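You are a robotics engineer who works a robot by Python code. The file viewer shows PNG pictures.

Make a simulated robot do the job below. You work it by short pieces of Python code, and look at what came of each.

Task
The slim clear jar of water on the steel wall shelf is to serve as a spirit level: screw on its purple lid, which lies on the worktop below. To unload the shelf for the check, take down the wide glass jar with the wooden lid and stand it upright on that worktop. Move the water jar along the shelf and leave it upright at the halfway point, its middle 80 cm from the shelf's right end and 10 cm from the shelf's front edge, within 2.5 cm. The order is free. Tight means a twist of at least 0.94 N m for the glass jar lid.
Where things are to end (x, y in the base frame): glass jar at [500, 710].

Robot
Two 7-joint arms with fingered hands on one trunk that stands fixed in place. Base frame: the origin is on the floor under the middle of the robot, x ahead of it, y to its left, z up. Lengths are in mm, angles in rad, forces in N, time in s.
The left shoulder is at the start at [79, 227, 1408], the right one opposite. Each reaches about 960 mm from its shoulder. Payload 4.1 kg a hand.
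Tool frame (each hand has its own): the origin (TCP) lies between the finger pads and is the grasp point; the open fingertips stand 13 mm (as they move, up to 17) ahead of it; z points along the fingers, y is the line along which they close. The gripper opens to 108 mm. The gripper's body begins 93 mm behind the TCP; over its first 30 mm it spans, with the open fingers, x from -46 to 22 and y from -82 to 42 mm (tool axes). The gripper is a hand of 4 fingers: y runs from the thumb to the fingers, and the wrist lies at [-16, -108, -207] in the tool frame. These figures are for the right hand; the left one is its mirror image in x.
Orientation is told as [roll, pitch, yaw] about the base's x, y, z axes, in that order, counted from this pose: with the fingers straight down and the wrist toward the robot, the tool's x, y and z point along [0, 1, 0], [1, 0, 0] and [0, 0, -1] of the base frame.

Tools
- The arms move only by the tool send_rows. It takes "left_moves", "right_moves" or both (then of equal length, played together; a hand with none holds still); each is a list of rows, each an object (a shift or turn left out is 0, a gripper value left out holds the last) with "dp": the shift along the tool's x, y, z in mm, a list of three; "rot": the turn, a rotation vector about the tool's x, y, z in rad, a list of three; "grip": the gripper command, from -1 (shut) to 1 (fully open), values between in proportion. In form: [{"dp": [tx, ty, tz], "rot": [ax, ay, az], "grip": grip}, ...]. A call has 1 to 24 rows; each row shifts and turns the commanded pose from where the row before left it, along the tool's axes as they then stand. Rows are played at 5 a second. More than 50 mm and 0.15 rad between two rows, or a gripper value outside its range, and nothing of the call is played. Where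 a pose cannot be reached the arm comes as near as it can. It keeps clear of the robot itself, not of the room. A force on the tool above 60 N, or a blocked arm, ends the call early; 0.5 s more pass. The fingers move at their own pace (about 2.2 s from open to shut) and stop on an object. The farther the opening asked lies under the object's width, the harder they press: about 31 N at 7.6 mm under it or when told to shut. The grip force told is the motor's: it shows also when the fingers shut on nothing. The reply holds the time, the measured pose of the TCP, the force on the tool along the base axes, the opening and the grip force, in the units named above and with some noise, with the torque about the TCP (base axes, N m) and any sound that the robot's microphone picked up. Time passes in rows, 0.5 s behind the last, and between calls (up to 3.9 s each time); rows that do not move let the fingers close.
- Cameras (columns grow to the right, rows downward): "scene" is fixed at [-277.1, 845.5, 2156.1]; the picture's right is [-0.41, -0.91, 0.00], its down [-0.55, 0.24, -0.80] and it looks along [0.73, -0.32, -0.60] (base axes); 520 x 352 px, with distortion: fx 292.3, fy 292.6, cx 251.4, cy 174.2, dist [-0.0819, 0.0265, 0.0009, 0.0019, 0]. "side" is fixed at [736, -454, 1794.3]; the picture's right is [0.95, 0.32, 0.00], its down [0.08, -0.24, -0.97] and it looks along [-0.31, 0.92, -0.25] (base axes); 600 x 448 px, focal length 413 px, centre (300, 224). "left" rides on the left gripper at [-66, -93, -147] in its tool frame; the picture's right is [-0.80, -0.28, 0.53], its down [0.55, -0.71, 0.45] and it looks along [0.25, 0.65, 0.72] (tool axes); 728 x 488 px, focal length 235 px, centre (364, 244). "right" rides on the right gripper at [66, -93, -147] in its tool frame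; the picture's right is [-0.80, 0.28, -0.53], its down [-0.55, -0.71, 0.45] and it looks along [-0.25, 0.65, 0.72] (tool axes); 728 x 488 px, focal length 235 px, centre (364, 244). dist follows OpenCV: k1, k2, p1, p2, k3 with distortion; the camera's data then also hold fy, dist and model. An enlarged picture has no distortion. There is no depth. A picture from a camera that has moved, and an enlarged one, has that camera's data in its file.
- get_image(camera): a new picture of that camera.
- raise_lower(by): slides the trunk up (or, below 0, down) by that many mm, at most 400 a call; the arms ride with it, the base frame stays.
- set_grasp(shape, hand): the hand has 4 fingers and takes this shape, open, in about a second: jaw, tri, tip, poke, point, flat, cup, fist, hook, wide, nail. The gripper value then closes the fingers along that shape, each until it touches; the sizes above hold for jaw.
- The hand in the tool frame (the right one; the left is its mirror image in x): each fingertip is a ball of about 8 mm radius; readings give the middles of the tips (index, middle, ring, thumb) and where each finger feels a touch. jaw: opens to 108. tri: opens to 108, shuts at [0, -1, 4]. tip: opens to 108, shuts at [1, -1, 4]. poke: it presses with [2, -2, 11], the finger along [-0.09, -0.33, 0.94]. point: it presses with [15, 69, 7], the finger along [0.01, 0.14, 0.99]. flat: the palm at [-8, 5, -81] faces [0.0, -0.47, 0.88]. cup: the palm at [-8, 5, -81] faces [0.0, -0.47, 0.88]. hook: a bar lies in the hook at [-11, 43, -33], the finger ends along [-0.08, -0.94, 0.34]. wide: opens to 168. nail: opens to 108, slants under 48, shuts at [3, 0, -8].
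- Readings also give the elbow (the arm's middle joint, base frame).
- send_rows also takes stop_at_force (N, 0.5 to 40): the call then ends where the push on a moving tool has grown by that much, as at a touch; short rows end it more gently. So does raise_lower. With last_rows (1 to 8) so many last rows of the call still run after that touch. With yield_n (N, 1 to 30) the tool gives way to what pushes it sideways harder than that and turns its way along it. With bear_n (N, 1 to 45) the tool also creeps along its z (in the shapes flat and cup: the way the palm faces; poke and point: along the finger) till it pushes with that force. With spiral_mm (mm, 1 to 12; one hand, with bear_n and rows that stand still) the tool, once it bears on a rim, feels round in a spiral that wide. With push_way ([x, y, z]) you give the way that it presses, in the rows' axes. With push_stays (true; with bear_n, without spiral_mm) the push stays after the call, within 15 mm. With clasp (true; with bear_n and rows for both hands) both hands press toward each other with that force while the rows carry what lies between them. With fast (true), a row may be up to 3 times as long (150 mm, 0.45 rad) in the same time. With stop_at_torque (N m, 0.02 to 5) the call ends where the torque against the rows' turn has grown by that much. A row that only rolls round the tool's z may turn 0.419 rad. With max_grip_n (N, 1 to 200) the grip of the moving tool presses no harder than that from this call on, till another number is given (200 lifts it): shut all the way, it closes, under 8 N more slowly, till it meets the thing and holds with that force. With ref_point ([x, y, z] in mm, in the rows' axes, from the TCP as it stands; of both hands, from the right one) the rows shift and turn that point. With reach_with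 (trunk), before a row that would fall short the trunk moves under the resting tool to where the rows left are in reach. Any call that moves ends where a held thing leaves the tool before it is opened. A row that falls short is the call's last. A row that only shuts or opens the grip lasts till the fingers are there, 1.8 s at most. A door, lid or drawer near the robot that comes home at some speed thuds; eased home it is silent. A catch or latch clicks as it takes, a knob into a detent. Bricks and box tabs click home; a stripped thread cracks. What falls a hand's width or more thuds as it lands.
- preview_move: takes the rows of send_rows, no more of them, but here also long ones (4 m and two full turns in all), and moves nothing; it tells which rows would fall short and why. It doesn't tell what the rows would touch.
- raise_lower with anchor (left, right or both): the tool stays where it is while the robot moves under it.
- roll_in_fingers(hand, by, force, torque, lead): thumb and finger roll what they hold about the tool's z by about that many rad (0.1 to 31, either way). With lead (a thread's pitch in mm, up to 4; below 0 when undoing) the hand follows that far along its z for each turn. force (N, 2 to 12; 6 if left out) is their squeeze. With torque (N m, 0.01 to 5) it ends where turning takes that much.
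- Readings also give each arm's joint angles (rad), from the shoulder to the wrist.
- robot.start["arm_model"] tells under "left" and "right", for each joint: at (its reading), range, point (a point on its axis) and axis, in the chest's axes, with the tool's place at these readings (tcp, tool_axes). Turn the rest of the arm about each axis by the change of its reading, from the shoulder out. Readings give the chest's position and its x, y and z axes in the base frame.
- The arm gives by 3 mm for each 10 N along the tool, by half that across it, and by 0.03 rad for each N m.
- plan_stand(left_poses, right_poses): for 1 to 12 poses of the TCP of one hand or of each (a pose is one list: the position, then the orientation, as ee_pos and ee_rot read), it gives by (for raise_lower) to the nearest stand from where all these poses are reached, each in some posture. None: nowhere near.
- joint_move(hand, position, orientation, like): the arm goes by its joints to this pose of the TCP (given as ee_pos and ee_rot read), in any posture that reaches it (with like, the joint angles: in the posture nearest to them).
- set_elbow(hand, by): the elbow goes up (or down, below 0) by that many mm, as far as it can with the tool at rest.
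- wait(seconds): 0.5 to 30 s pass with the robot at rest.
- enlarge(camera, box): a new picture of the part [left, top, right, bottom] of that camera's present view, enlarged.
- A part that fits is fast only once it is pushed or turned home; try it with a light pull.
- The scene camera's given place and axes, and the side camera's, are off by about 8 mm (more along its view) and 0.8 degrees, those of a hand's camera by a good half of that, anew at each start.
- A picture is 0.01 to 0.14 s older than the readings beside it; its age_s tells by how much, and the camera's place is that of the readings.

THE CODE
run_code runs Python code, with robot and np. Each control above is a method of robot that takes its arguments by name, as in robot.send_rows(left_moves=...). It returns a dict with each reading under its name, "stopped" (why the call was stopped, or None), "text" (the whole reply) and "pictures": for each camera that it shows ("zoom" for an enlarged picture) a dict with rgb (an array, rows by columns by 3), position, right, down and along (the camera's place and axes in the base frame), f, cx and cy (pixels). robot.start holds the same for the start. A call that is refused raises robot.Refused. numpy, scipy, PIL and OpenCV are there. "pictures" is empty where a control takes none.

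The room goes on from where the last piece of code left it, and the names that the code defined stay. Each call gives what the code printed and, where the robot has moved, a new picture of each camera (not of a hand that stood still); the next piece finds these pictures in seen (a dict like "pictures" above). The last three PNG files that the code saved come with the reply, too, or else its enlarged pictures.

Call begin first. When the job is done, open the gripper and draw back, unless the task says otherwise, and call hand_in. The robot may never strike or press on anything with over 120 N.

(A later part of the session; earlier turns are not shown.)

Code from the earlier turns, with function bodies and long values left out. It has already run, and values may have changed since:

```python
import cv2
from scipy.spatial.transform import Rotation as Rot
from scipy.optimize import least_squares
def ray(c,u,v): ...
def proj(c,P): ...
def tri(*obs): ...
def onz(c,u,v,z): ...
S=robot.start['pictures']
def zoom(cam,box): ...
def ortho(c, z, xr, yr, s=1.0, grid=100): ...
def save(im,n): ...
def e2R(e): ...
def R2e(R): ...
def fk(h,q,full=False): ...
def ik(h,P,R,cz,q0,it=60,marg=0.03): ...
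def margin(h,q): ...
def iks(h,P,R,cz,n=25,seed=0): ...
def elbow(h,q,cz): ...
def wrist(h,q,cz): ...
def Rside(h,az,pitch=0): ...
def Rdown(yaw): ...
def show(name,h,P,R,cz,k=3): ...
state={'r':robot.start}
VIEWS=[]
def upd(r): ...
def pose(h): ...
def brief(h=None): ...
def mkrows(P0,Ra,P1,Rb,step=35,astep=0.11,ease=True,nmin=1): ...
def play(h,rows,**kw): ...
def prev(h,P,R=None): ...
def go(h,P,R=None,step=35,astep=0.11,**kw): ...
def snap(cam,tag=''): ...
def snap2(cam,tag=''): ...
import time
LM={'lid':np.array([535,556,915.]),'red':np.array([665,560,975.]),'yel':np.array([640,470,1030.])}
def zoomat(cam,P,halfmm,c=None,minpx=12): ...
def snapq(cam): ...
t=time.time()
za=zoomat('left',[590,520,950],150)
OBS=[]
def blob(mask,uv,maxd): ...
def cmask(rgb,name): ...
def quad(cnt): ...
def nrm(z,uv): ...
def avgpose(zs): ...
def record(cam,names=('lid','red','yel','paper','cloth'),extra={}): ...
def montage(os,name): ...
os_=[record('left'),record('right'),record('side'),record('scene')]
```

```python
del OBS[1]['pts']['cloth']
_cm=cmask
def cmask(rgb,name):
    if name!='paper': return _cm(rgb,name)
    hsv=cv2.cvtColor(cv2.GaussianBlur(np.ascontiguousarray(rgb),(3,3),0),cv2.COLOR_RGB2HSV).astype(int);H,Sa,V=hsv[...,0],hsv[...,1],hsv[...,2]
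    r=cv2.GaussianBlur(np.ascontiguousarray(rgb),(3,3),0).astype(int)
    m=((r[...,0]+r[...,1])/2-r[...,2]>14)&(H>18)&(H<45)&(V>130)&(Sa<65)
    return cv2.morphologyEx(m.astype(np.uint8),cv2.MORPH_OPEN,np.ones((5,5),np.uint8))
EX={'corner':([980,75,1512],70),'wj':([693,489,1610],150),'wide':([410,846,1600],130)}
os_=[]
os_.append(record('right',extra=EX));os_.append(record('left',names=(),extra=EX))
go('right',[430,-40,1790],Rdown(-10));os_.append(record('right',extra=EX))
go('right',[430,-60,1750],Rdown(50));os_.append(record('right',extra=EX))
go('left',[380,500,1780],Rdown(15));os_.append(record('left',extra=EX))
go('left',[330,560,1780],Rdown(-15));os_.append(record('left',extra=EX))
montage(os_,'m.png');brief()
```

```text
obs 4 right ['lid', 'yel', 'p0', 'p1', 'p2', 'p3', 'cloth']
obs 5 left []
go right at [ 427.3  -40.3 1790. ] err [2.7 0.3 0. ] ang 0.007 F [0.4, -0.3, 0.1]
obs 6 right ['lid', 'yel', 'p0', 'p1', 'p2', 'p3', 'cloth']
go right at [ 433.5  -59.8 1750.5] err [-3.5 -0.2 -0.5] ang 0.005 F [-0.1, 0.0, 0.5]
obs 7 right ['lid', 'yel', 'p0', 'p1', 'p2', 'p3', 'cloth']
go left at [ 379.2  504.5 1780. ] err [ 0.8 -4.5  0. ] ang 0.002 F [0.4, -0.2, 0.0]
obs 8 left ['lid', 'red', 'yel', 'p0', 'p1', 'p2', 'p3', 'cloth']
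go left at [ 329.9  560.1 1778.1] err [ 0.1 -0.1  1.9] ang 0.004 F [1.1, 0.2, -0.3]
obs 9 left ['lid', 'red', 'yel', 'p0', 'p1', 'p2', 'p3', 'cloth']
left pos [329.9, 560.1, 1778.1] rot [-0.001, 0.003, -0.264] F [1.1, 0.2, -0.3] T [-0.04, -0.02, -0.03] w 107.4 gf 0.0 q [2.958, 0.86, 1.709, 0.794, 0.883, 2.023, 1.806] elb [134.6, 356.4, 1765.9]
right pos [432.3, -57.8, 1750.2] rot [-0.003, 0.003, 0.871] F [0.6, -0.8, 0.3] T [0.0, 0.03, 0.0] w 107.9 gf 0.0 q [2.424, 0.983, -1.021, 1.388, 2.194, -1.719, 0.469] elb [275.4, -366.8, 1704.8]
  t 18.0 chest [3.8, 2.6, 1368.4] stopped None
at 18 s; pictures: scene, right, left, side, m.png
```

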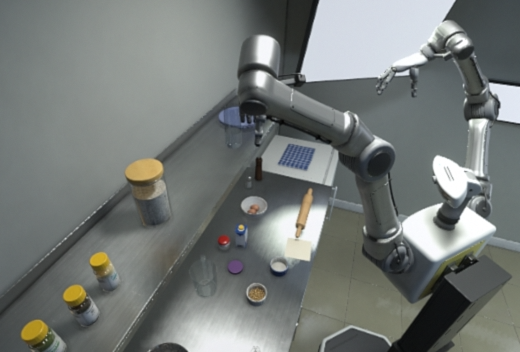

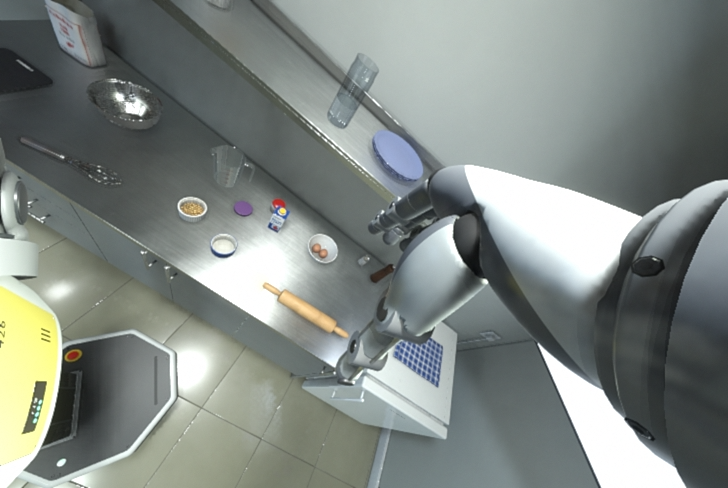

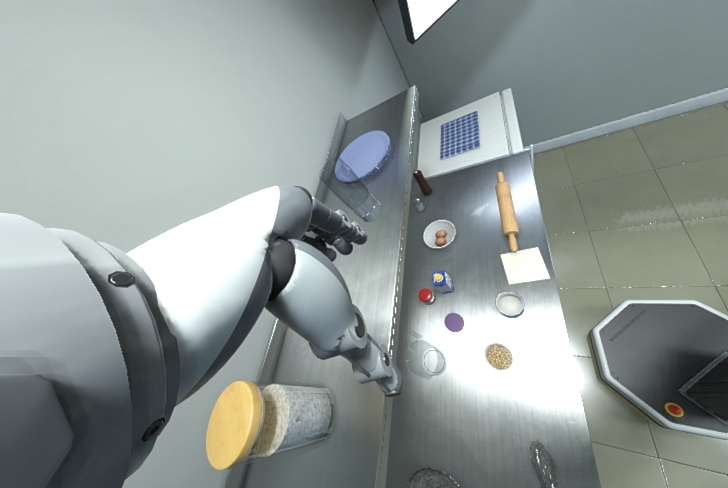

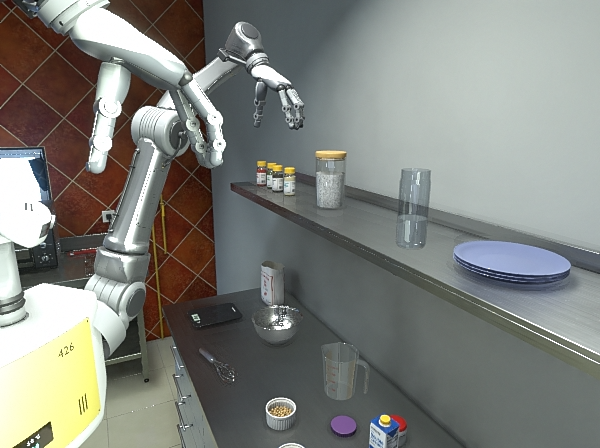

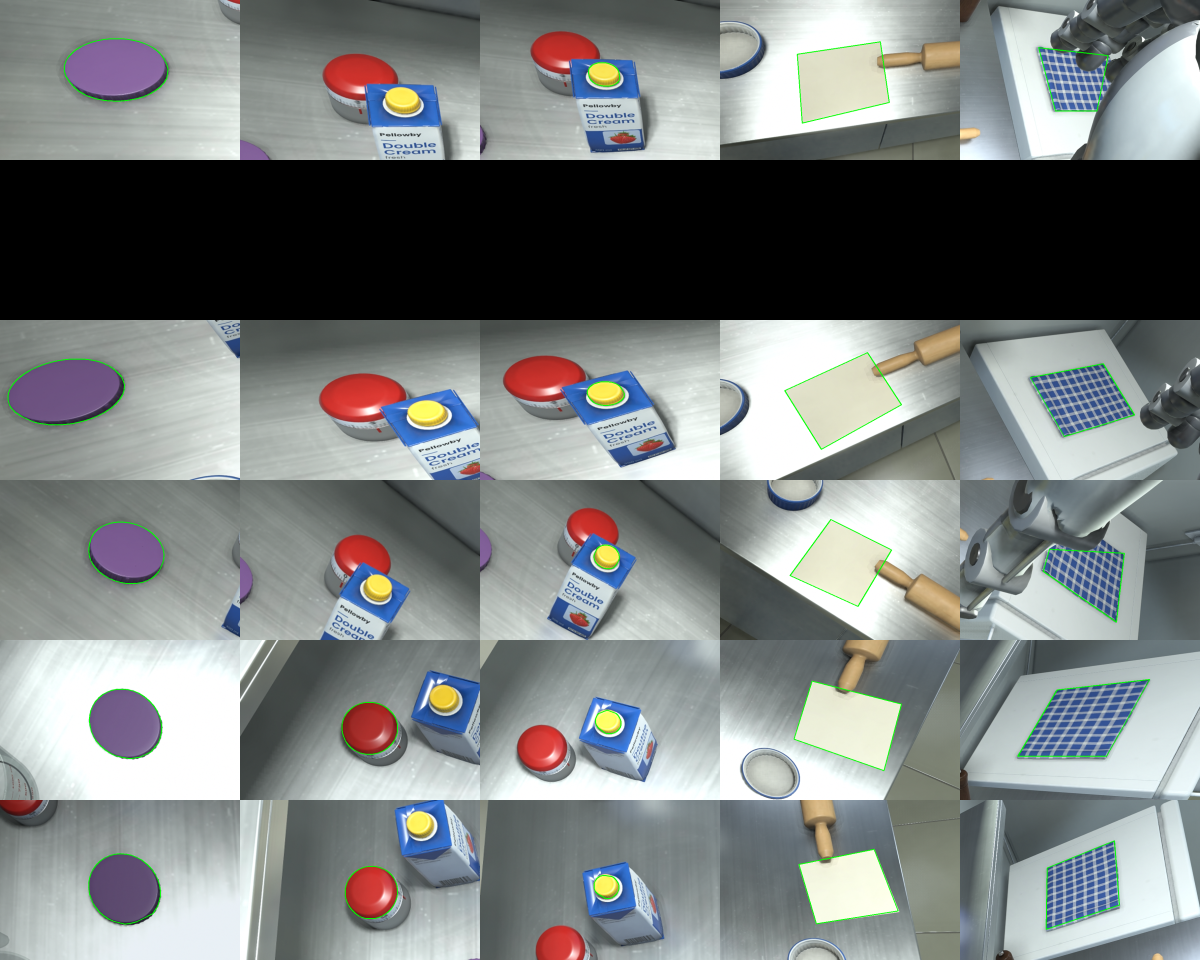

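```python
del OBS[4]['pts']['cloth'];del OBS[7]['pts']['cloth']
def simpath(h,wps,cz=None,q=None,P0=None,Ra=None,verbose=True):
    r=state['r'];cz=cz or r['chest position'][2]
    q=np.array(r[h+'_joint angles']) if q is None else q
    if P0 is None: P0,Ra=pose(h)
    for P1,Rb in wps:
        P1=np.array(P1,float);rv=Rot.from_matrix(Ra.T@Rb).as_rotvec();n=max(2,int(max(np.linalg.norm(P1-P0)/25,np.linalg.norm(rv)/0.08)));bad=0;mm=9
        for i in range(1,n+1):
            q,ok=ik(h,P0+(P1-P0)*i/n,Ra@Rot.from_rotvec(rv*i/n).as_matrix(),cz,q);bad+=not ok;mm=min(mm,margin(h,q))
        if verbose: print(P1,'bad',bad,'/',n,'minmarg %.2f'%mm,q.round(2),'elb',elbow(h,q,cz).round(),'wr',wrist(h,q,cz).round())
        P0,Ra=P1,Rb
    return q
simpath('left',[([400,480,1760],Rdown(20)),([380,540,1680],Rside('left',55,0))])
go('left',[400,480,1760],Rdown(20))
prev('left',[380,540,1680],Rside('left',55,0))
```

```text
[ 400.  480. 1760.] bad 0 / 7 minmarg 0.03 [2.8  0.41 1.6  1.32 0.94 1.67 2.16] elb [ 205.  191. 1771.] wr [ 293.  458. 1967.]
[ 380.  540. 1680.] bad 0 / 30 minmarg 0.03 [ 2.38 -0.28  1.88  2.32  2.69 -0.07  2.97] elb [ 324.  -20. 1577.] wr [ 350.  308. 1664.]
go left at [ 400.4  476.9 1762.2] err [-0.4  3.1 -2.2] ang 0.007 F [-0.4, 0.4, -0.6]
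preview: left hand would fall short: row 16, 17, 18, 19, 20 (row 16: the arm would meet the robot's body; short by 5.0 mm and 0.105 rad; another posture of the arm reaches the last pose; with reach_with the robot looks for a place from which the rows are in reach)
left fingertips at the last pose, as now bent (base frame): [[333.0, 579.0, 1689.0], [333.0, 579.0, 1670.0], [330.0, 577.0, 1652.0], [432.0, 508.0, 1673.0]]
at 20 s; pictures: scene, left, side
```

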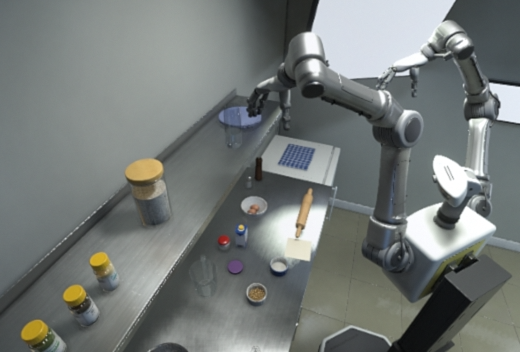

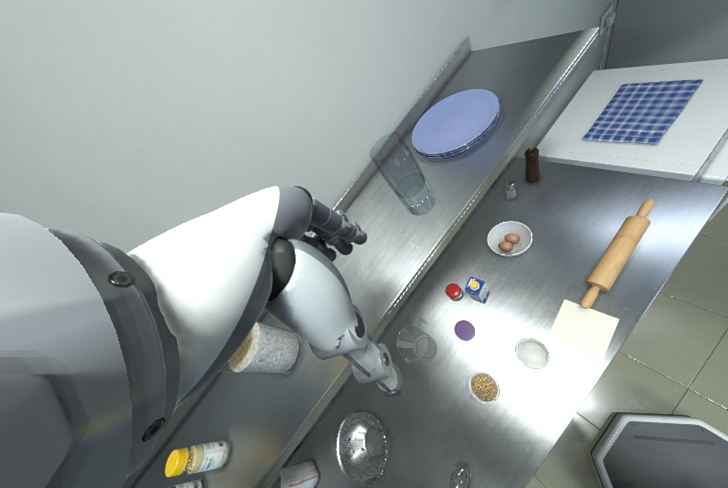

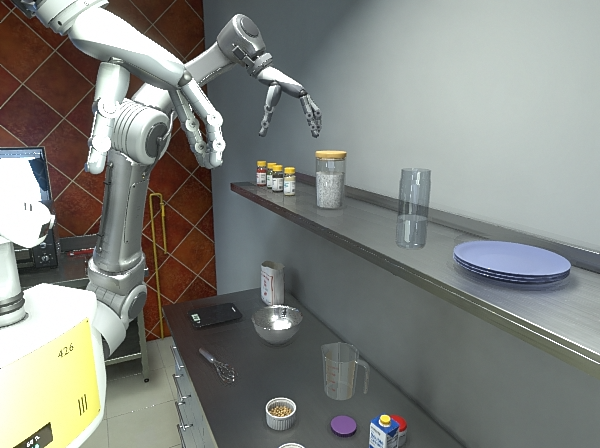

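```python
os_=[record('left',extra=EX),record('side',names=(),extra=EX),record('scene',names=(),extra=EX)]
tl=[];idx=[]
for i,o in enumerate(OBS):
    if 'corner' in o['ex']:
        im=o['ex']['corner']['rgb'];H,W=im.shape[:2];im=im[H//2-150:H//2+150,W//2-150:W//2+150].copy()
        if im.shape[:2]!=(300,300): continue
        cv2.putText(im,str(i),(5,20),0,0.7,(255,0,0),2);tl.append(im);idx.append((i,W//2-150,H//2-150))
while len(tl)%4: tl.append(np.zeros((300,300,3),np.uint8))
save(np.vstack([np.hstack(tl[i:i+4]) for i in range(0,len(tl),4)]),'c.png');print(idx)
montage(os_[:1],'m.png')
```

```text
obs 10 left ['lid', 'red', 'yel', 'p0', 'p1', 'p2', 'p3', 'cloth']
obs 11 side []
obs 12 scene []
[(4, 214, 94), (6, 214, 94), (7, 214, 94), (8, 214, 94), (9, 214, 94), (10, 214, 94), (12, 110, 26)]
at 20 s; pictures: c.png, m.png
```

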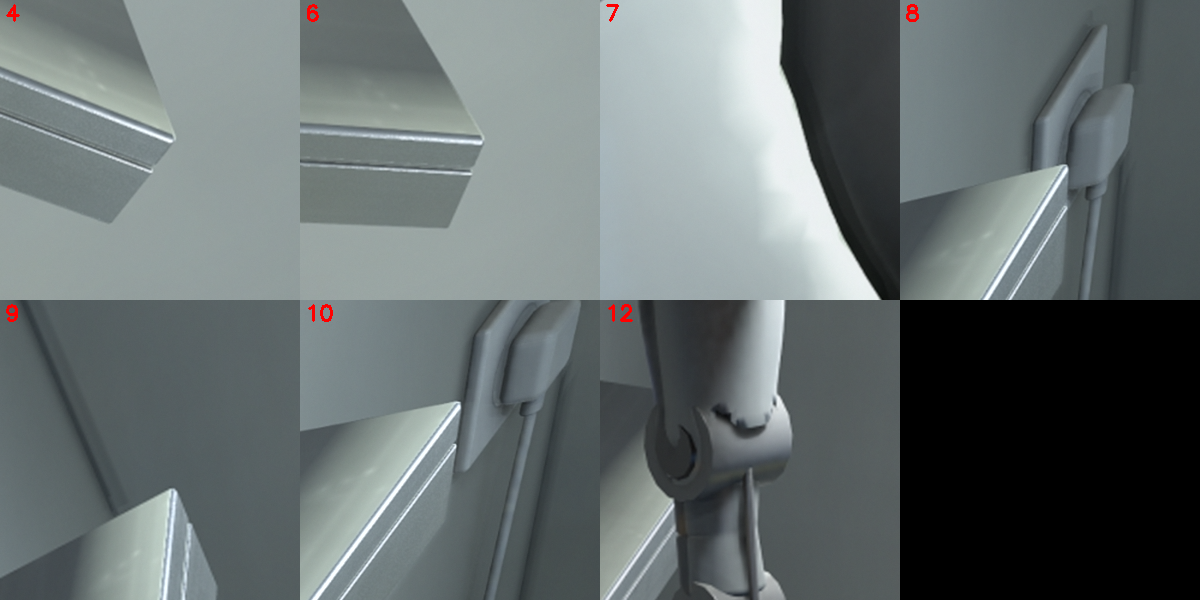

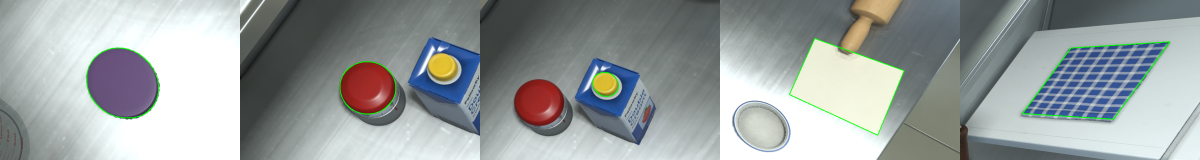

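```python
for i,(u,v) in {4:(175,139),6:(184,138),8:(165,165),9:(174,189),10:(158,102)}.items():
    OBS[i]['pts']['corner']=nrm(OBS[i]['ex']['corner'],(u+214,v+94))
LM['corner']=np.array([980,75,1512.])
CAL={k:np.zeros(6) for k in ['left','right','side','scene']}
def corr(pos,R,p): return pos+R@p[:3],R@cv2.Rodrigues(p[3:]/1000)[0]
def ba(verbose=True):
    names=sorted({n for o in OBS for n in o['pts']});cams=list(CAL);use=[o for o in OBS if o['pts']]
    hand=[o for o in use if o['cam'] in('left','right')]
    x0=np.r_[np.concatenate([CAL[c] for c in cams]),np.concatenate([LM[n] for n in names]),np.zeros(6*len(hand))]
    def f(x,det=False):
        C={c:x[6*i:6*i+6] for i,c in enumerate(cams)};L={n:x[24+3*i:27+3*i] for i,n in enumerate(names)};N=x[24+3*len(names):].reshape(-1,6)
        r=[];k=0;D=[]
        for o in use:
            p=C[o['cam']].copy()
            if o['cam'] in('left','right'): p=p+N[k];k+=1
            pos,R=corr(o['pos'],o['R'],p)
            for n,xy in o['pts'].items():
                X=R.T@(L[n]-pos);v=np.r_[xy,1];v/=np.linalg.norm(v);e=np.cross(v,X)
                s={'red':1.5,'cloth':1.5}.get(n,0.7);r+=list(e/s);D.append((o['cam'],n,round(float(np.linalg.norm(e)),1)))
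        for c in cams:
            s=1 if c in('side','scene') else 0.55;r+=list(C[c][:3]/(7*s))+list(C[c][3:]/(11*s))
        r+=list((N[:,:3]/0.5).ravel())+list((N[:,3:]/1.0).ravel())
        return D if det else np.array(r)
    s=least_squares(f,x0,loss='soft_l1',f_scale=2.0);x=s.x
    cov=np.linalg.pinv(s.jac.T@s.jac);sd=np.sqrt(np.diag(cov))
    for i,c in enumerate(cams): CAL[c]=x[6*i:6*i+6];print(c,CAL[c].round(1),'sd',sd[6*i:6*i+6].round(1))
    for i,n in enumerate(names): LM[n]=x[24+3*i:27+3*i];print(n,LM[n].round(1),sd[24+3*i:27+3*i].round(1))
    D=f(x,True);print('rms',np.sqrt(np.mean([d[2]**2 for d in D])),[d for d in D if d[2]>1.5]);print('nuis',x[24+3*len(names):].reshape(-1,6).std(0))
ba()
def cal(c,cam=None,o=None):
    cam=cam or c['cam'];c=dict(c)
    pos,R=(o['pos'],o['R']) if o else (np.array(c['position']),np.stack([c['right'],c['down'],c['along']],1))
    pos,R=corr(pos,R,CAL[cam]);c.update(position=pos,right=R[:,0],down=R[:,1],along=R[:,2]);return c
```

```text
left [-1.5 -3.3 -5.1  3.5 -9.5  0.4] sd [2.4 2.2 2.7 2.2 2.4 2.3]
right [-4.6  4.  -0.4 -0.5  2.5 -0.1] sd [2.7 2.6 2.5 2.5 2.5 2.5]
side [ 3.2 -2.4 -1.1  6.3  3.8 -1.3] sd [5.9 5.9 6.2 4.7 5.6 8.1]
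scene [ 2.   5.7  8.5 -8.3  1.5 -7.4] sd [4.6 4.7 3.9 3.  2.9 3.4]
cloth [1348.2 -282.3  855.6] [7.9 5.  9. ]
corner [ 988.    72.9 1510.6] [3.6 2.2 3.6]
lid [537.8 562.3 919.7] [1.4 1.4 4.6]
p0 [606.3 229.5 913.1] [1.3 1.2 4.5]
p1 [528.9 126.8 914.8] [1.2 1.2 4.4]
p2 [426.5 203.8 915.4] [1.1 1.1 4.3]
p3 [503.4 306.3 913.3] [1.1 1.1 4.4]
red [684.2 568.2 963.8] [2.3 1.7 5.6]
yel [ 663.2  477.6 1041.9] [1.5 1.3 4.2]
rms 0.33546581559502575 []
nuis [0.155 0.09  0.104 0.265 0.688 0.503]
at 20 s; pictures: none, as the robot has not moved
```

```python
def E(i,n): return cal(OBS[i]['ex'][n],OBS[i]['cam'],OBS[i])
print([(i,o['cam'],list(o['ex'])) for i,o in enumerate(OBS) if o['ex']])
def circ(C,r,n=90,R=None):
    a=np.linspace(0,2*np.pi,n);P=np.stack([r*np.cos(a),r*np.sin(a),0*a],1)
    return np.array(C)+(P if R is None else P@R.T)
def overlay(c,curves,col=(255,0,0),dots=True):
    im=np.ascontiguousarray(c['rgb']).copy()
    for P in curves:
        uv=proj(c,P)-0.5
        for p in uv:
            if np.abs(p).max()<5000: cv2.circle(im,(int(round(p[0])),int(round(p[1]))),1 if dots else 0,col,-1)
    return im
def pad(im,H=488,W=728):
    o=np.zeros((H,W,3),np.uint8);o[:im.shape[0],:im.shape[1]]=im[:H,:W];return o
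def grid(ims,nc=2):
    H=max(i.shape[0] for i in ims);W=max(i.shape[1] for i in ims);ims=[pad(i,H,W) for i in ims]
    while len(ims)%nc: ims.append(np.zeros((H,W,3),np.uint8))
    return np.vstack([np.hstack(ims[i:i+nc]) for i in range(0,len(ims),nc)])
save(grid([E(i,'wj')['rgb'] for i in (5,7,10,11)]),'a.png')
save(grid([E(i,'wide')['rgb'] for i in (9,11,12,8)]),'b.png')
```

```text
[(4, 'right', ['corner']), (5, 'left', ['wj', 'wide']), (6, 'right', ['corner']), (7, 'right', ['corner', 'wj']), (8, 'left', ['corner', 'wj', 'wide']), (9, 'left', ['corner', 'wj', 'wide']), (10, 'left', ['corner', 'wj', 'wide']), (11, 'side', ['wj', 'wide']), (12, 'scene', ['corner', 'wj', 'wide'])]
at 20 s; pictures: a.png, b.png
```

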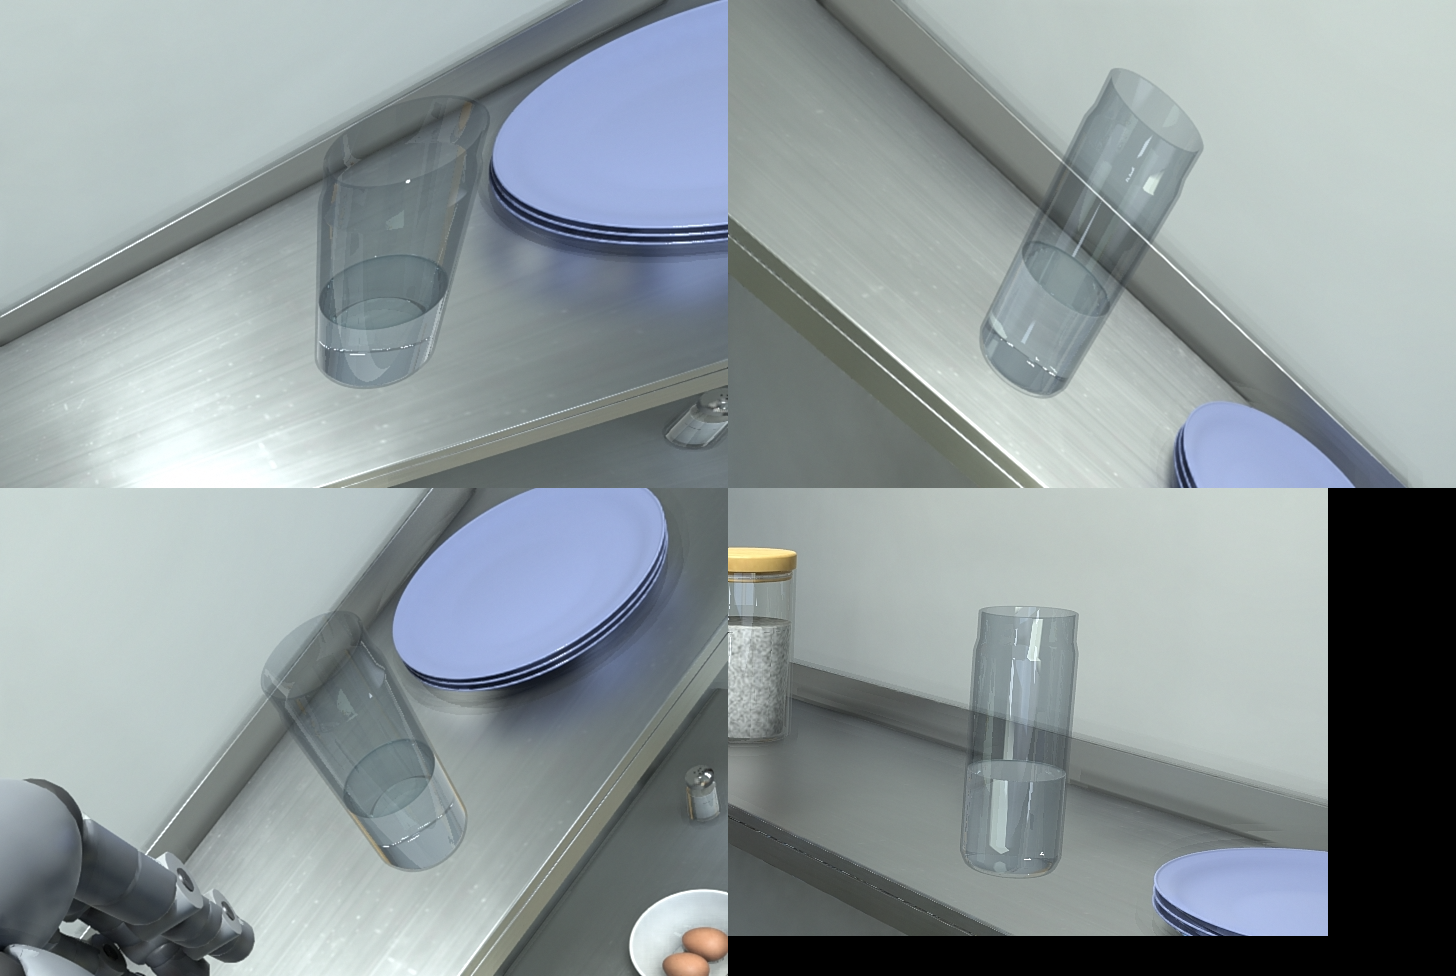

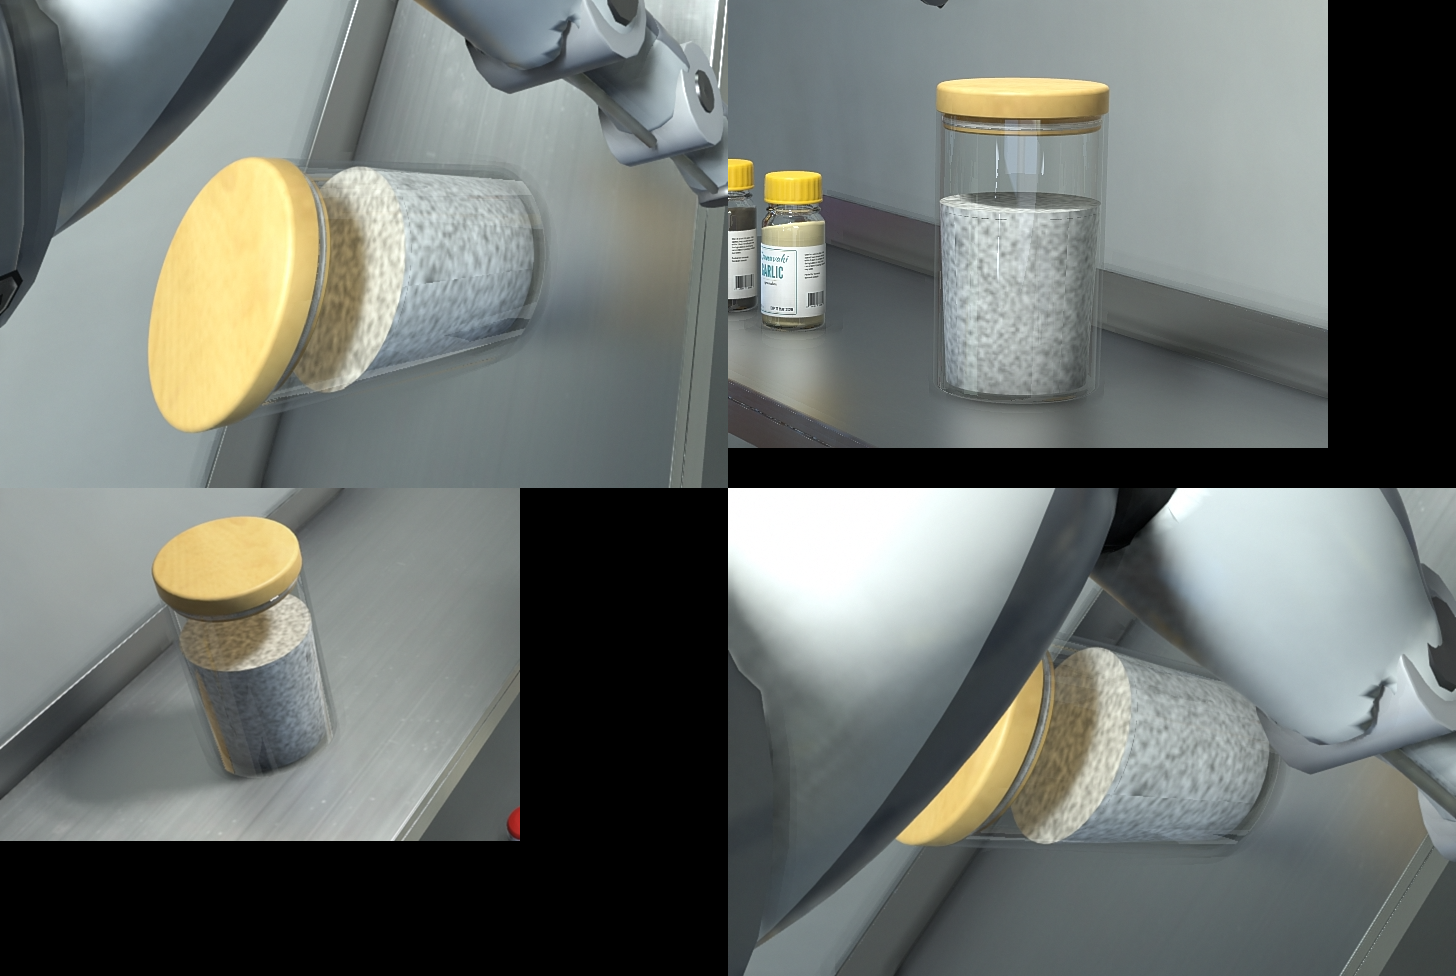

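```python
for i,(a,b) in {5:((384,292),(408,141)),7:((339,278),(428,110)),10:((388,292),(312,170)),11:((289,282),(301,124))}.items():
    OBS[i]['pts']['wat']=nrm(OBS[i]['ex']['wj'],a);OBS[i]['pts']['mouth']=nrm(OBS[i]['ex']['wj'],b)
LM['wat']=np.array([695,490,1580.]);LM['mouth']=np.array([695,490,1700.])
for i,a in {9:(231,294),11:(295,99),12:(227,77)}.items(): OBS[i]['pts']['wood']=nrm(OBS[i]['ex']['wide'],a)
for i,a in {9:(346,279),11:(292,201),12:(245,143),8:(343,257)}.items(): OBS[i]['pts']['rice']=nrm(OBS[i]['ex']['wide'],a)
LM['wood']=np.array([410,846,1680.]);LM['rice']=np.array([410,846,1620.])
# merge the side / scene records
for a,b in ((2,11),(3,12)): pass
ba()
m=LM['mouth'];w=LM['wood']
cur=[circ(m,35.5,60),circ([m[0],m[1],LM['wat'][2]],38,60),circ([m[0],m[1],LM['corner'][2]+8],38,60)]
save(grid([overlay(E(i,'wj'),cur) for i in (5,7,10,11)]),'a.png')
cur=[circ(w+[0,0,7],52,60),circ(w-[0,0,7],52,60),circ([w[0],w[1],LM['corner'][2]],51,60)]
save(grid([overlay(E(i,'wide'),cur) for i in (9,11)]),'b.png')
```

```text
left [-3.5 -4.4 -3.6  3.5 -7.2  1.5] sd [2.1 1.8 2.4 1.9 2.2 2.1]
right [-2.9  5.1  0.  -0.4  1.5  2.1] sd [2.3 2.4 2.3 2.3 2.2 2.1]
side [ 1.5 -3.   2.3  4.   3.1 -7.6] sd [4.4 4.3 3.4 3.2 3.7 2.3]
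scene [ 3.3  7.7  9.8 -6.6  1.4 -4.7] sd [3.9 3.4 3.6 2.  2.7 2.8]
cloth [1345.9 -282.7  857.4] [7.1 4.6 7.8]
corner [ 991.5   71.2 1508.9] [3.2 2.  3.3]
lid [538.7 562.1 920.3] [1.3 1.3 4.1]
mouth [ 690.5  491.6 1686.1] [2.  1.8 2.9]
p0 [606.7 229.3 913.3] [1.3 1.2 4.1]
p1 [529.2 126.7 914.8] [1.2 1.2 4.1]
p2 [426.9 203.8 915.4] [1.1 1.1 4. ]
p3 [503.9 306.2 913.6] [1.1 1.1 4. ]
red [684.6 567.7 965.1] [2.2 1.6 5.3]
rice [ 406.1  851.4 1620.9] [1.7 2.2 3.2]
wat [ 691.2  491.9 1579.2] [1.8 1.6 3. ]
wood [ 406.   852.4 1681.7] [1.9 2.3 3.2]
yel [ 663.7  477.2 1042.7] [1.3 1.2 3.8]
rms 0.45317309458807964 []
nuis [0.229 0.115 0.155 0.261 0.683 0.478]
at 20 s; pictures: a.png, b.png
```

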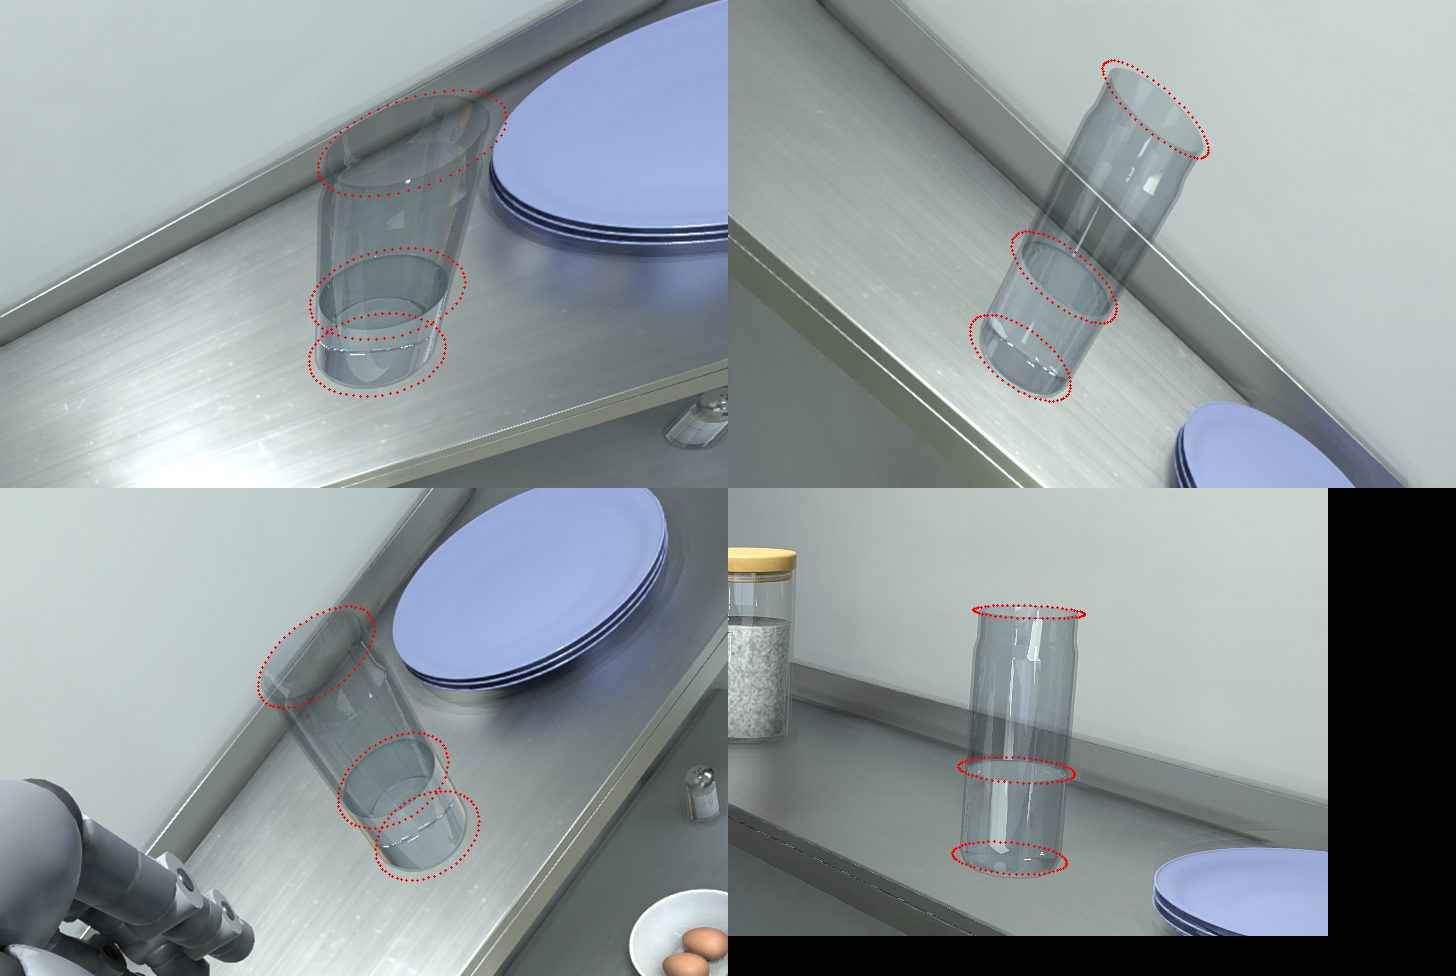

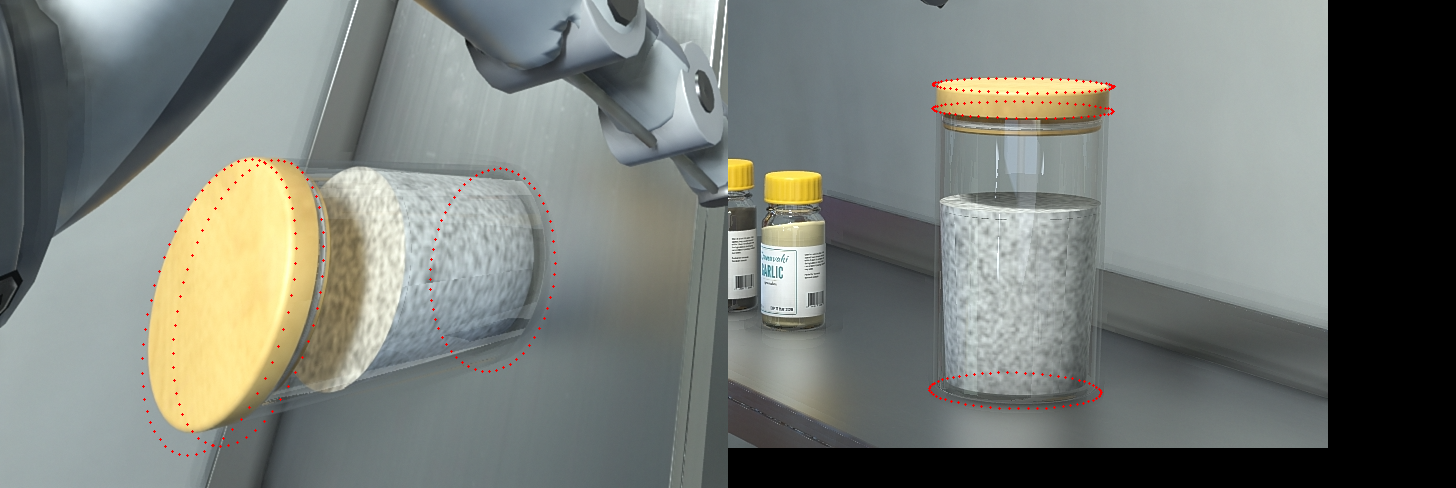

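```python
ZS=1510.5;ZW=914.
pts=[onz(E(5,'wj'),325,486,ZS),onz(E(5,'wj'),727,359,ZS),onz(E(9,'wide'),706,215,ZS),onz(E(9,'wide'),672,487,ZS),onz(E(12,'wide'),395,350,ZS),onz(E(7,'wj'),2,216,ZS),onz(E(7,'wj'),322,486,ZS),LM['corner']]
pts=np.array(pts);print(pts)
c0=pts[:,:2].mean(0);u=np.linalg.svd(pts[:,:2]-c0)[2][0];u*=np.sign(u[1]);nS=np.array([u[1],-u[0]]);dS=c0@nS
print(u,nS,dS,(pts[:,:2]@nS-dS).round(1))
cor=LM['corner'][:2]-nS*(LM['corner'][:2]@nS-dS);print('target',cor+800*u+100*nS)
def F(i): return cal(OBS[i]['full'],OBS[i]['cam'],OBS[i])
print('jug handle top',tri((cal(S['side'],'side'),365,364),(cal(S['right'],'right'),43,203)),'bottom',tri((cal(S['side'],'side'),365,399),(cal(S['right'],'right'),57,220)))
print('ramekin top',tri((cal(S['side'],'side'),281,407),(cal(S['right'],'right'),30,307),(cal(S['left'],'left'),499,391)))
print('small bowl top',tri((cal(S['scene'],'scene'),279,265),(cal(S['right'],'right'),126,306),(cal(S['left'],'left'),526,340)))
q=simpath('left',[([400,380,1700],Rdown(15))])
q=simpath('left',[([420,380,1400],Rdown(15)),([420,380,1300],Rdown(15))],q=q,P0=np.array([400,380,1700.]),Ra=Rdown(15))
q=simpath('left',[([480,480,1080],Rdown(15)),([538,562,1080],Rdown(15)),([538,562,930],Rdown(15)),([590,335,930],Rdown(15))],cz=1168,q=q,P0=np.array([420,380,1100.]),Ra=Rdown(15))
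show('r lid','right',[590,335,930],Rdown(45),1168)
```

```text
[[ 580.092  478.86  1510.5  ]
 [ 718.211  341.493 1510.5  ]
 [ 341.478  709.41  1510.5  ]
 [ 264.98   792.102 1510.5  ]
 [ 266.609  788.329 1510.5  ]
 [ 508.223  543.486 1510.5  ]
 [ 681.621  380.307 1510.5  ]
 [ 991.534   71.218 1508.923]]
[-0.712  0.703] [0.703 0.712] 747.4280673655047 [ 0.9  0.2 -2.7  2.4  0.9 -3.6  2.1 -0.2]
target [492.579 704.524]
jug handle top (array([ 573.096,  690.93 , 1055.41 ]), [0.0, 0.0]) bottom (array([580.608, 713.811, 918.352]), [5.9, 5.9])
ramekin top (array([353.395, 530.649, 963.474]), [1.8, 2.1, 2.7])
small bowl top (array([444.848, 372.299, 955.422]), [1.4, 1.9, 2.2])
[ 400.  380. 1700.] bad 0 / 4 minmarg 0.12 [2.85 0.12 1.69 1.72 0.94 1.59 2.05] elb [ 191.   81. 1748.] wr [ 291.  368. 1907.]
[ 420.  380. 1400.] bad 2 / 12 minmarg 0.03 [2.94 0.2  2.29 2.48 1.34 0.73 1.57] elb [ 173.  104. 1762.] wr [ 326.  376. 1618.]
[ 420.  380. 1300.] bad 4 / 4 minmarg 0.03 [2.94 0.57 2.54 2.48 1.52 0.37 1.35] elb [ 174.  237. 1782.] wr [ 353.  411. 1545.]
[ 480.  480. 1080.] bad 2 / 4 minmarg 0.03 [2.6  0.53 2.52 2.38 2.03 0.63 0.92] elb [ 293.  236. 1528.] wr [ 371.  468. 1287.]
[ 538.  562. 1080.] bad 0 / 4 minmarg 0.05 [2.5  0.71 2.51 2.07 1.77 0.57 1.11] elb [ 309.  314. 1506.] wr [ 429.  550. 1287.]
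[538. 562. 930.] bad 0 / 6 minmarg 0.03 [1.97 0.47 2.54 2.07 2.24 1.   0.96] elb [ 446.  274. 1340.] wr [ 429.  550. 1137.]
[590. 335. 930.] bad 0 / 9 minmarg 0.03 [ 2.01 -0.27  2.54  2.26  2.47  1.04  1.47] elb [ 402.   11. 1253.] wr [ 481.  323. 1137.]
r lid 10
    [ 1.66 -0.   -1.51  1.29  1.06 -0.94  1.07] m0.40 elb [ 448.  -85. 1180.] wr [ 525.  247. 1137.]
    [ 1.79 -0.03 -1.59  0.87 -1.59  0.78 -2.56] m0.37 elb [ 436.  -62. 1220.] wr [ 525.  247. 1137.]
    [ 1.71 -0.03 -1.44  0.87 -1.76  0.87 -2.57] m0.37 elb [ 441.  -69. 1197.] wr [ 525.  247. 1137.]
at 20 s; pictures: none, as the robot has not moved
```

```python
prev('right',[520,-300,1600],Rdown(10))
go('right',[520,-300,1600],Rdown(10))
simpath('left',[([530,290,1700],Rdown(10)),([570,260,1400],Rdown(10))])
prev('left',[530,290,1700],Rdown(10))
go('left',[530,290,1700],Rdown(10))
prev('left',[570,260,1400],Rdown(10));brief()
```

```text
preview: every row is in reach
right fingertips at the last pose, as now bent (base frame): [[579.0, -279.0, 1596.0], [583.0, -298.0, 1596.0], [586.0, -316.0, 1600.0], [461.0, -316.0, 1598.0]]
go right at [ 521.2 -297.5 1599.3] err [-1.2 -2.5  0.7] ang 0.005 F [-0.1, -0.3, 0.1]
[ 530.  290. 1700.] bad 0 / 9 minmarg 0.17 [2.71 0.05 1.83 1.52 1.13 1.61 2.28] elb [ 245.   64. 1713.] wr [ 421.  287. 1907.]
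[ 570.  260. 1400.] bad 0 / 12 minmarg 0.07 [ 2.5  -0.33  2.17  2.26  1.66  1.24  1.89] elb [ 293.  -42. 1582.] wr [ 461.  257. 1607.]
preview: every row is in reach
left fingertips at the last pose, as now bent (base frame): [[592.0, 294.0, 1695.0], [589.0, 312.0, 1695.0], [587.0, 330.0, 1699.0], [469.0, 288.0, 1697.0]]
go left at [ 532.1  292.9 1700. ] err [-2.1 -2.9  0. ] ang 0.008 F [-0.4, 0.1, -0.4]
preview: left hand would fall short: row 4, 5, 6, 7, 8, 9 (row 4: the arm would meet the robot's body; short by 21.0 mm and 0.0 rad; another posture of the arm reaches the last pose; with reach_with the robot looks for a place from which the rows are in reach)
left fingertips at the last pose, as now bent (base frame): [[630.0, 259.0, 1395.0], [627.0, 278.0, 1395.0], [625.0, 296.0, 1399.0], [507.0, 254.0, 1397.0]]
left pos [532.1, 292.9, 1700.0] rot [0.006, -0.001, 0.179] F [-0.4, 0.1, -0.4] T [-0.02, 0.04, 0.02] w 107.4 gf 0.0 q [2.841, 0.117, 2.026, 1.503, 0.977, 1.466, 2.353] elb [202.0, 80.8, 1740.7]
right pos [521.0, -297.9, 1599.2] rot [0.003, 0.001, 0.179] F [-0.3, 0.5, -0.1] T [-0.05, 0.01, 0.0] w 107.9 gf 0.1 q [2.173, 1.496, -1.213, 1.868, 1.895, -1.627, 0.766] elb [219.5, -526.2, 1599.2]
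  t 26.2 chest [4.5, -1.0, 1368.0] stopped None
at 26 s; pictures: scene, right, left, side
```

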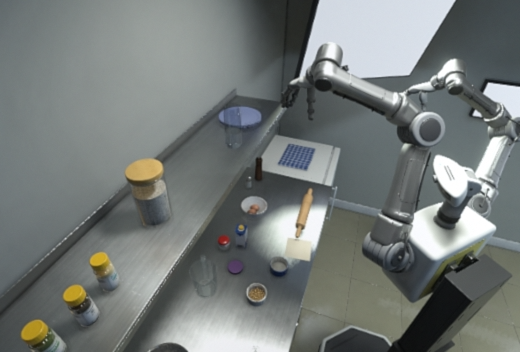

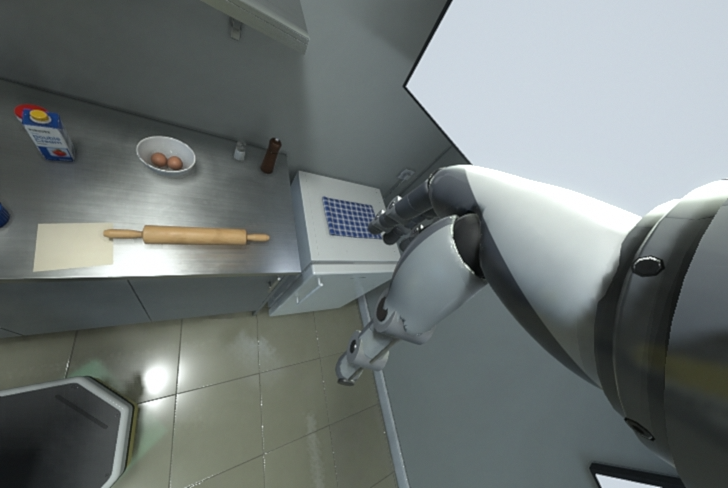

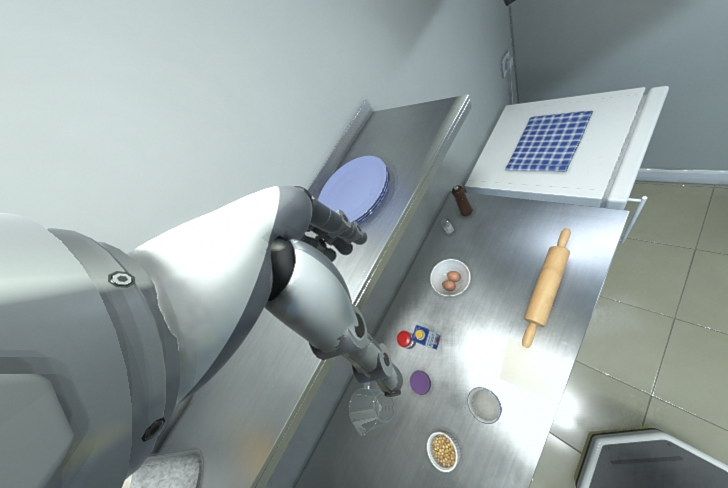

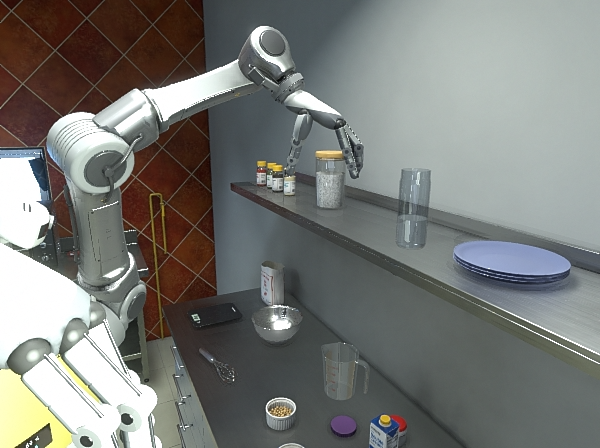

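```python
def nullwalk(h,P,R,cz,q,n=40,st=0.1):
    out={0:np.array(q)}
    for sg in (1,-1):
        qq=np.array(q);vp=None
        for k in range(1,n):
            p,r,pts,axs=fk(h,qq,True);J=np.vstack([np.cross(axs,p-pts).T/300,axs.T]);v=np.linalg.svd(J)[2][-1]
            if vp is None: v=v*sg*np.sign(v[2])
            elif v@vp<0: v=-v
            vp=v;q2,ok=ik(h,P,R,cz,qq+v*st)
            if not ok or margin(h,q2)<0.035: break
            qq=q2;out[sg*k]=qq
    return [out[k] for k in sorted(out)]
P,R=pose('left');q,ok=ik('left',P,R,1368,state['r']['left_joint angles'])
for qq in nullwalk('left',P,R,1368,q,st=0.2): print(qq.round(2),elbow('left',qq,1368).round(),'%.2f'%margin('left',qq))
show('lid','left',[538,562,930],Rdown(15),1168,8)
show('relay','left',[590,335,930],Rdown(0),1168,8)
show('mid','left',[540,290,1500],Rdown(10),1368,8)
```

```text
[2.43 0.02 1.41 1.53 1.4  1.92 2.17] [ 329.   70. 1658.] 0.09
[2.51 0.02 1.54 1.53 1.32 1.82 2.2 ] [ 305.   64. 1675.] 0.18
[2.6  0.02 1.66 1.53 1.24 1.73 2.23] [ 280.   61. 1692.] 0.28
[2.68 0.04 1.79 1.52 1.16 1.64 2.26] [ 256.   63. 1709.] 0.29
[2.76 0.07 1.91 1.51 1.07 1.55 2.31] [ 231.   69. 1725.] 0.21
[2.83 0.12 2.03 1.49 0.98 1.46 2.36] [ 208.   80. 1740.] 0.14
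[2.9  0.17 2.14 1.48 0.88 1.39 2.42] [ 185.   94. 1754.] 0.07
lid 18
    [ 1.51  0.16  1.8   1.77 -0.85 -1.52 -1.38] m0.49 elb [ 476.  220. 1153.] wr [ 429.  550. 1137.]
    [ 0.03  1.13  0.14  2.05  0.85 -1.4   0.63] m0.47 elb [ 113.  587. 1011.] wr [ 429.  549. 1137.]
    [ 0.59  1.85 -1.04  2.08  0.91 -0.65  1.19] m0.43 elb [ 117.  609. 1265.] wr [ 429.  550. 1137.]
    [ 0.12  0.92  0.25  2.04  0.75 -1.59  0.47] m0.42 elb [143. 547. 949.] wr [ 429.  550. 1137.]
    [1.44 0.11 1.98 2.06 2.43 1.6  1.47] m0.40 elb [ 470.  211. 1117.] wr [ 429.  550. 1137.]
    [ 0.14  1.7  -0.31  1.69 -1.77  0.8  -2.61] m0.40 elb [ 114.  618. 1215.] wr [ 429.  550. 1137.]
    [ 0.02  1.56 -0.06  1.69 -1.86  0.95 -2.66] m0.34 elb [ 106.  622. 1166.] wr [ 429.  550. 1137.]
    [1.09 0.08 1.63 2.03 2.66 1.85 1.8 ] m0.16 elb [428. 239. 996.] wr [ 429.  550. 1137.]
relay 18
    [ 0.71  1.33 -0.6   1.93 -2.09  1.19 -2.39] m0.59 elb [ 245.  584. 1130.] wr [ 482.  351. 1137.]
    [ 0.93  1.43 -0.93  1.93 -2.04  1.04 -2.29] m0.58 elb [ 250.  585. 1186.] wr [ 482.  351. 1137.]
    [ 0.41  0.8  -0.22  2.21  0.64 -1.69  0.69] m0.30 elb [245. 498. 939.] wr [ 482.  351. 1137.]
    [ 0.42  0.85 -0.25  2.22  0.67 -1.65  0.74] m0.29 elb [242. 510. 953.] wr [ 482.  351. 1137.]
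    [ 0.6   1.28 -0.69  2.25  0.8  -1.27  1.08] m0.27 elb [ 234.  584. 1097.] wr [ 482.  351. 1137.]
    [ 0.64  1.32 -0.76  2.25  0.8  -1.23  1.12] m0.26 elb [ 234.  586. 1113.] wr [ 482.  351. 1137.]
    [ 0.44  0.85  0.03  1.95 -2.36  1.64 -2.77] m0.24 elb [249. 513. 961.] wr [ 482.  351. 1137.]
    [ 0.43  0.79  0.08  1.95 -2.4   1.68 -2.81] m0.19 elb [251. 499. 946.] wr [ 482.  351. 1137.]
mid 14
    [ 2.63 -0.19  2.04  2.13  1.38  1.3   1.94] m0.22 elb [ 265.   -9. 1649.] wr [ 431.  287. 1707.]
    [ 2.53 -0.2   1.98  1.73 -1.76 -1.41 -0.83] m0.21 elb [ 295.   -5. 1628.] wr [ 431.  287. 1707.]
    [ 1.69  1.39 -0.81  1.72 -1.64  1.82 -2.28] m0.19 elb [ 287.  531. 1534.] wr [ 431.  287. 1707.]
    [ 2.36 -0.24  1.74  1.73 -1.63 -1.59 -0.86] m0.16 elb [ 332.   -6. 1586.] wr [ 430.  287. 1707.]
    [ 2.19 -0.25  1.5   1.73 -1.51 -1.77 -0.86] m0.16 elb [ 366.    5. 1545.] wr [ 431.  287. 1707.]
    [ 2.48 -0.25  1.85  2.14  1.45  1.48  1.92] m0.15 elb [ 303.  -16. 1607.] wr [ 431.  287. 1707.]
    [ 2.44 -0.26  1.81  2.14  1.46  1.51  1.91] m0.15 elb [ 310.  -16. 1599.] wr [ 431.  287. 1707.]
    [ 1.57  1.36 -0.67  2.12  1.57 -1.89  1.25] m0.12 elb [ 296.  536. 1511.] wr [ 431.  287. 1707.]
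at 26 s; pictures: none, as the robot has not moved
```

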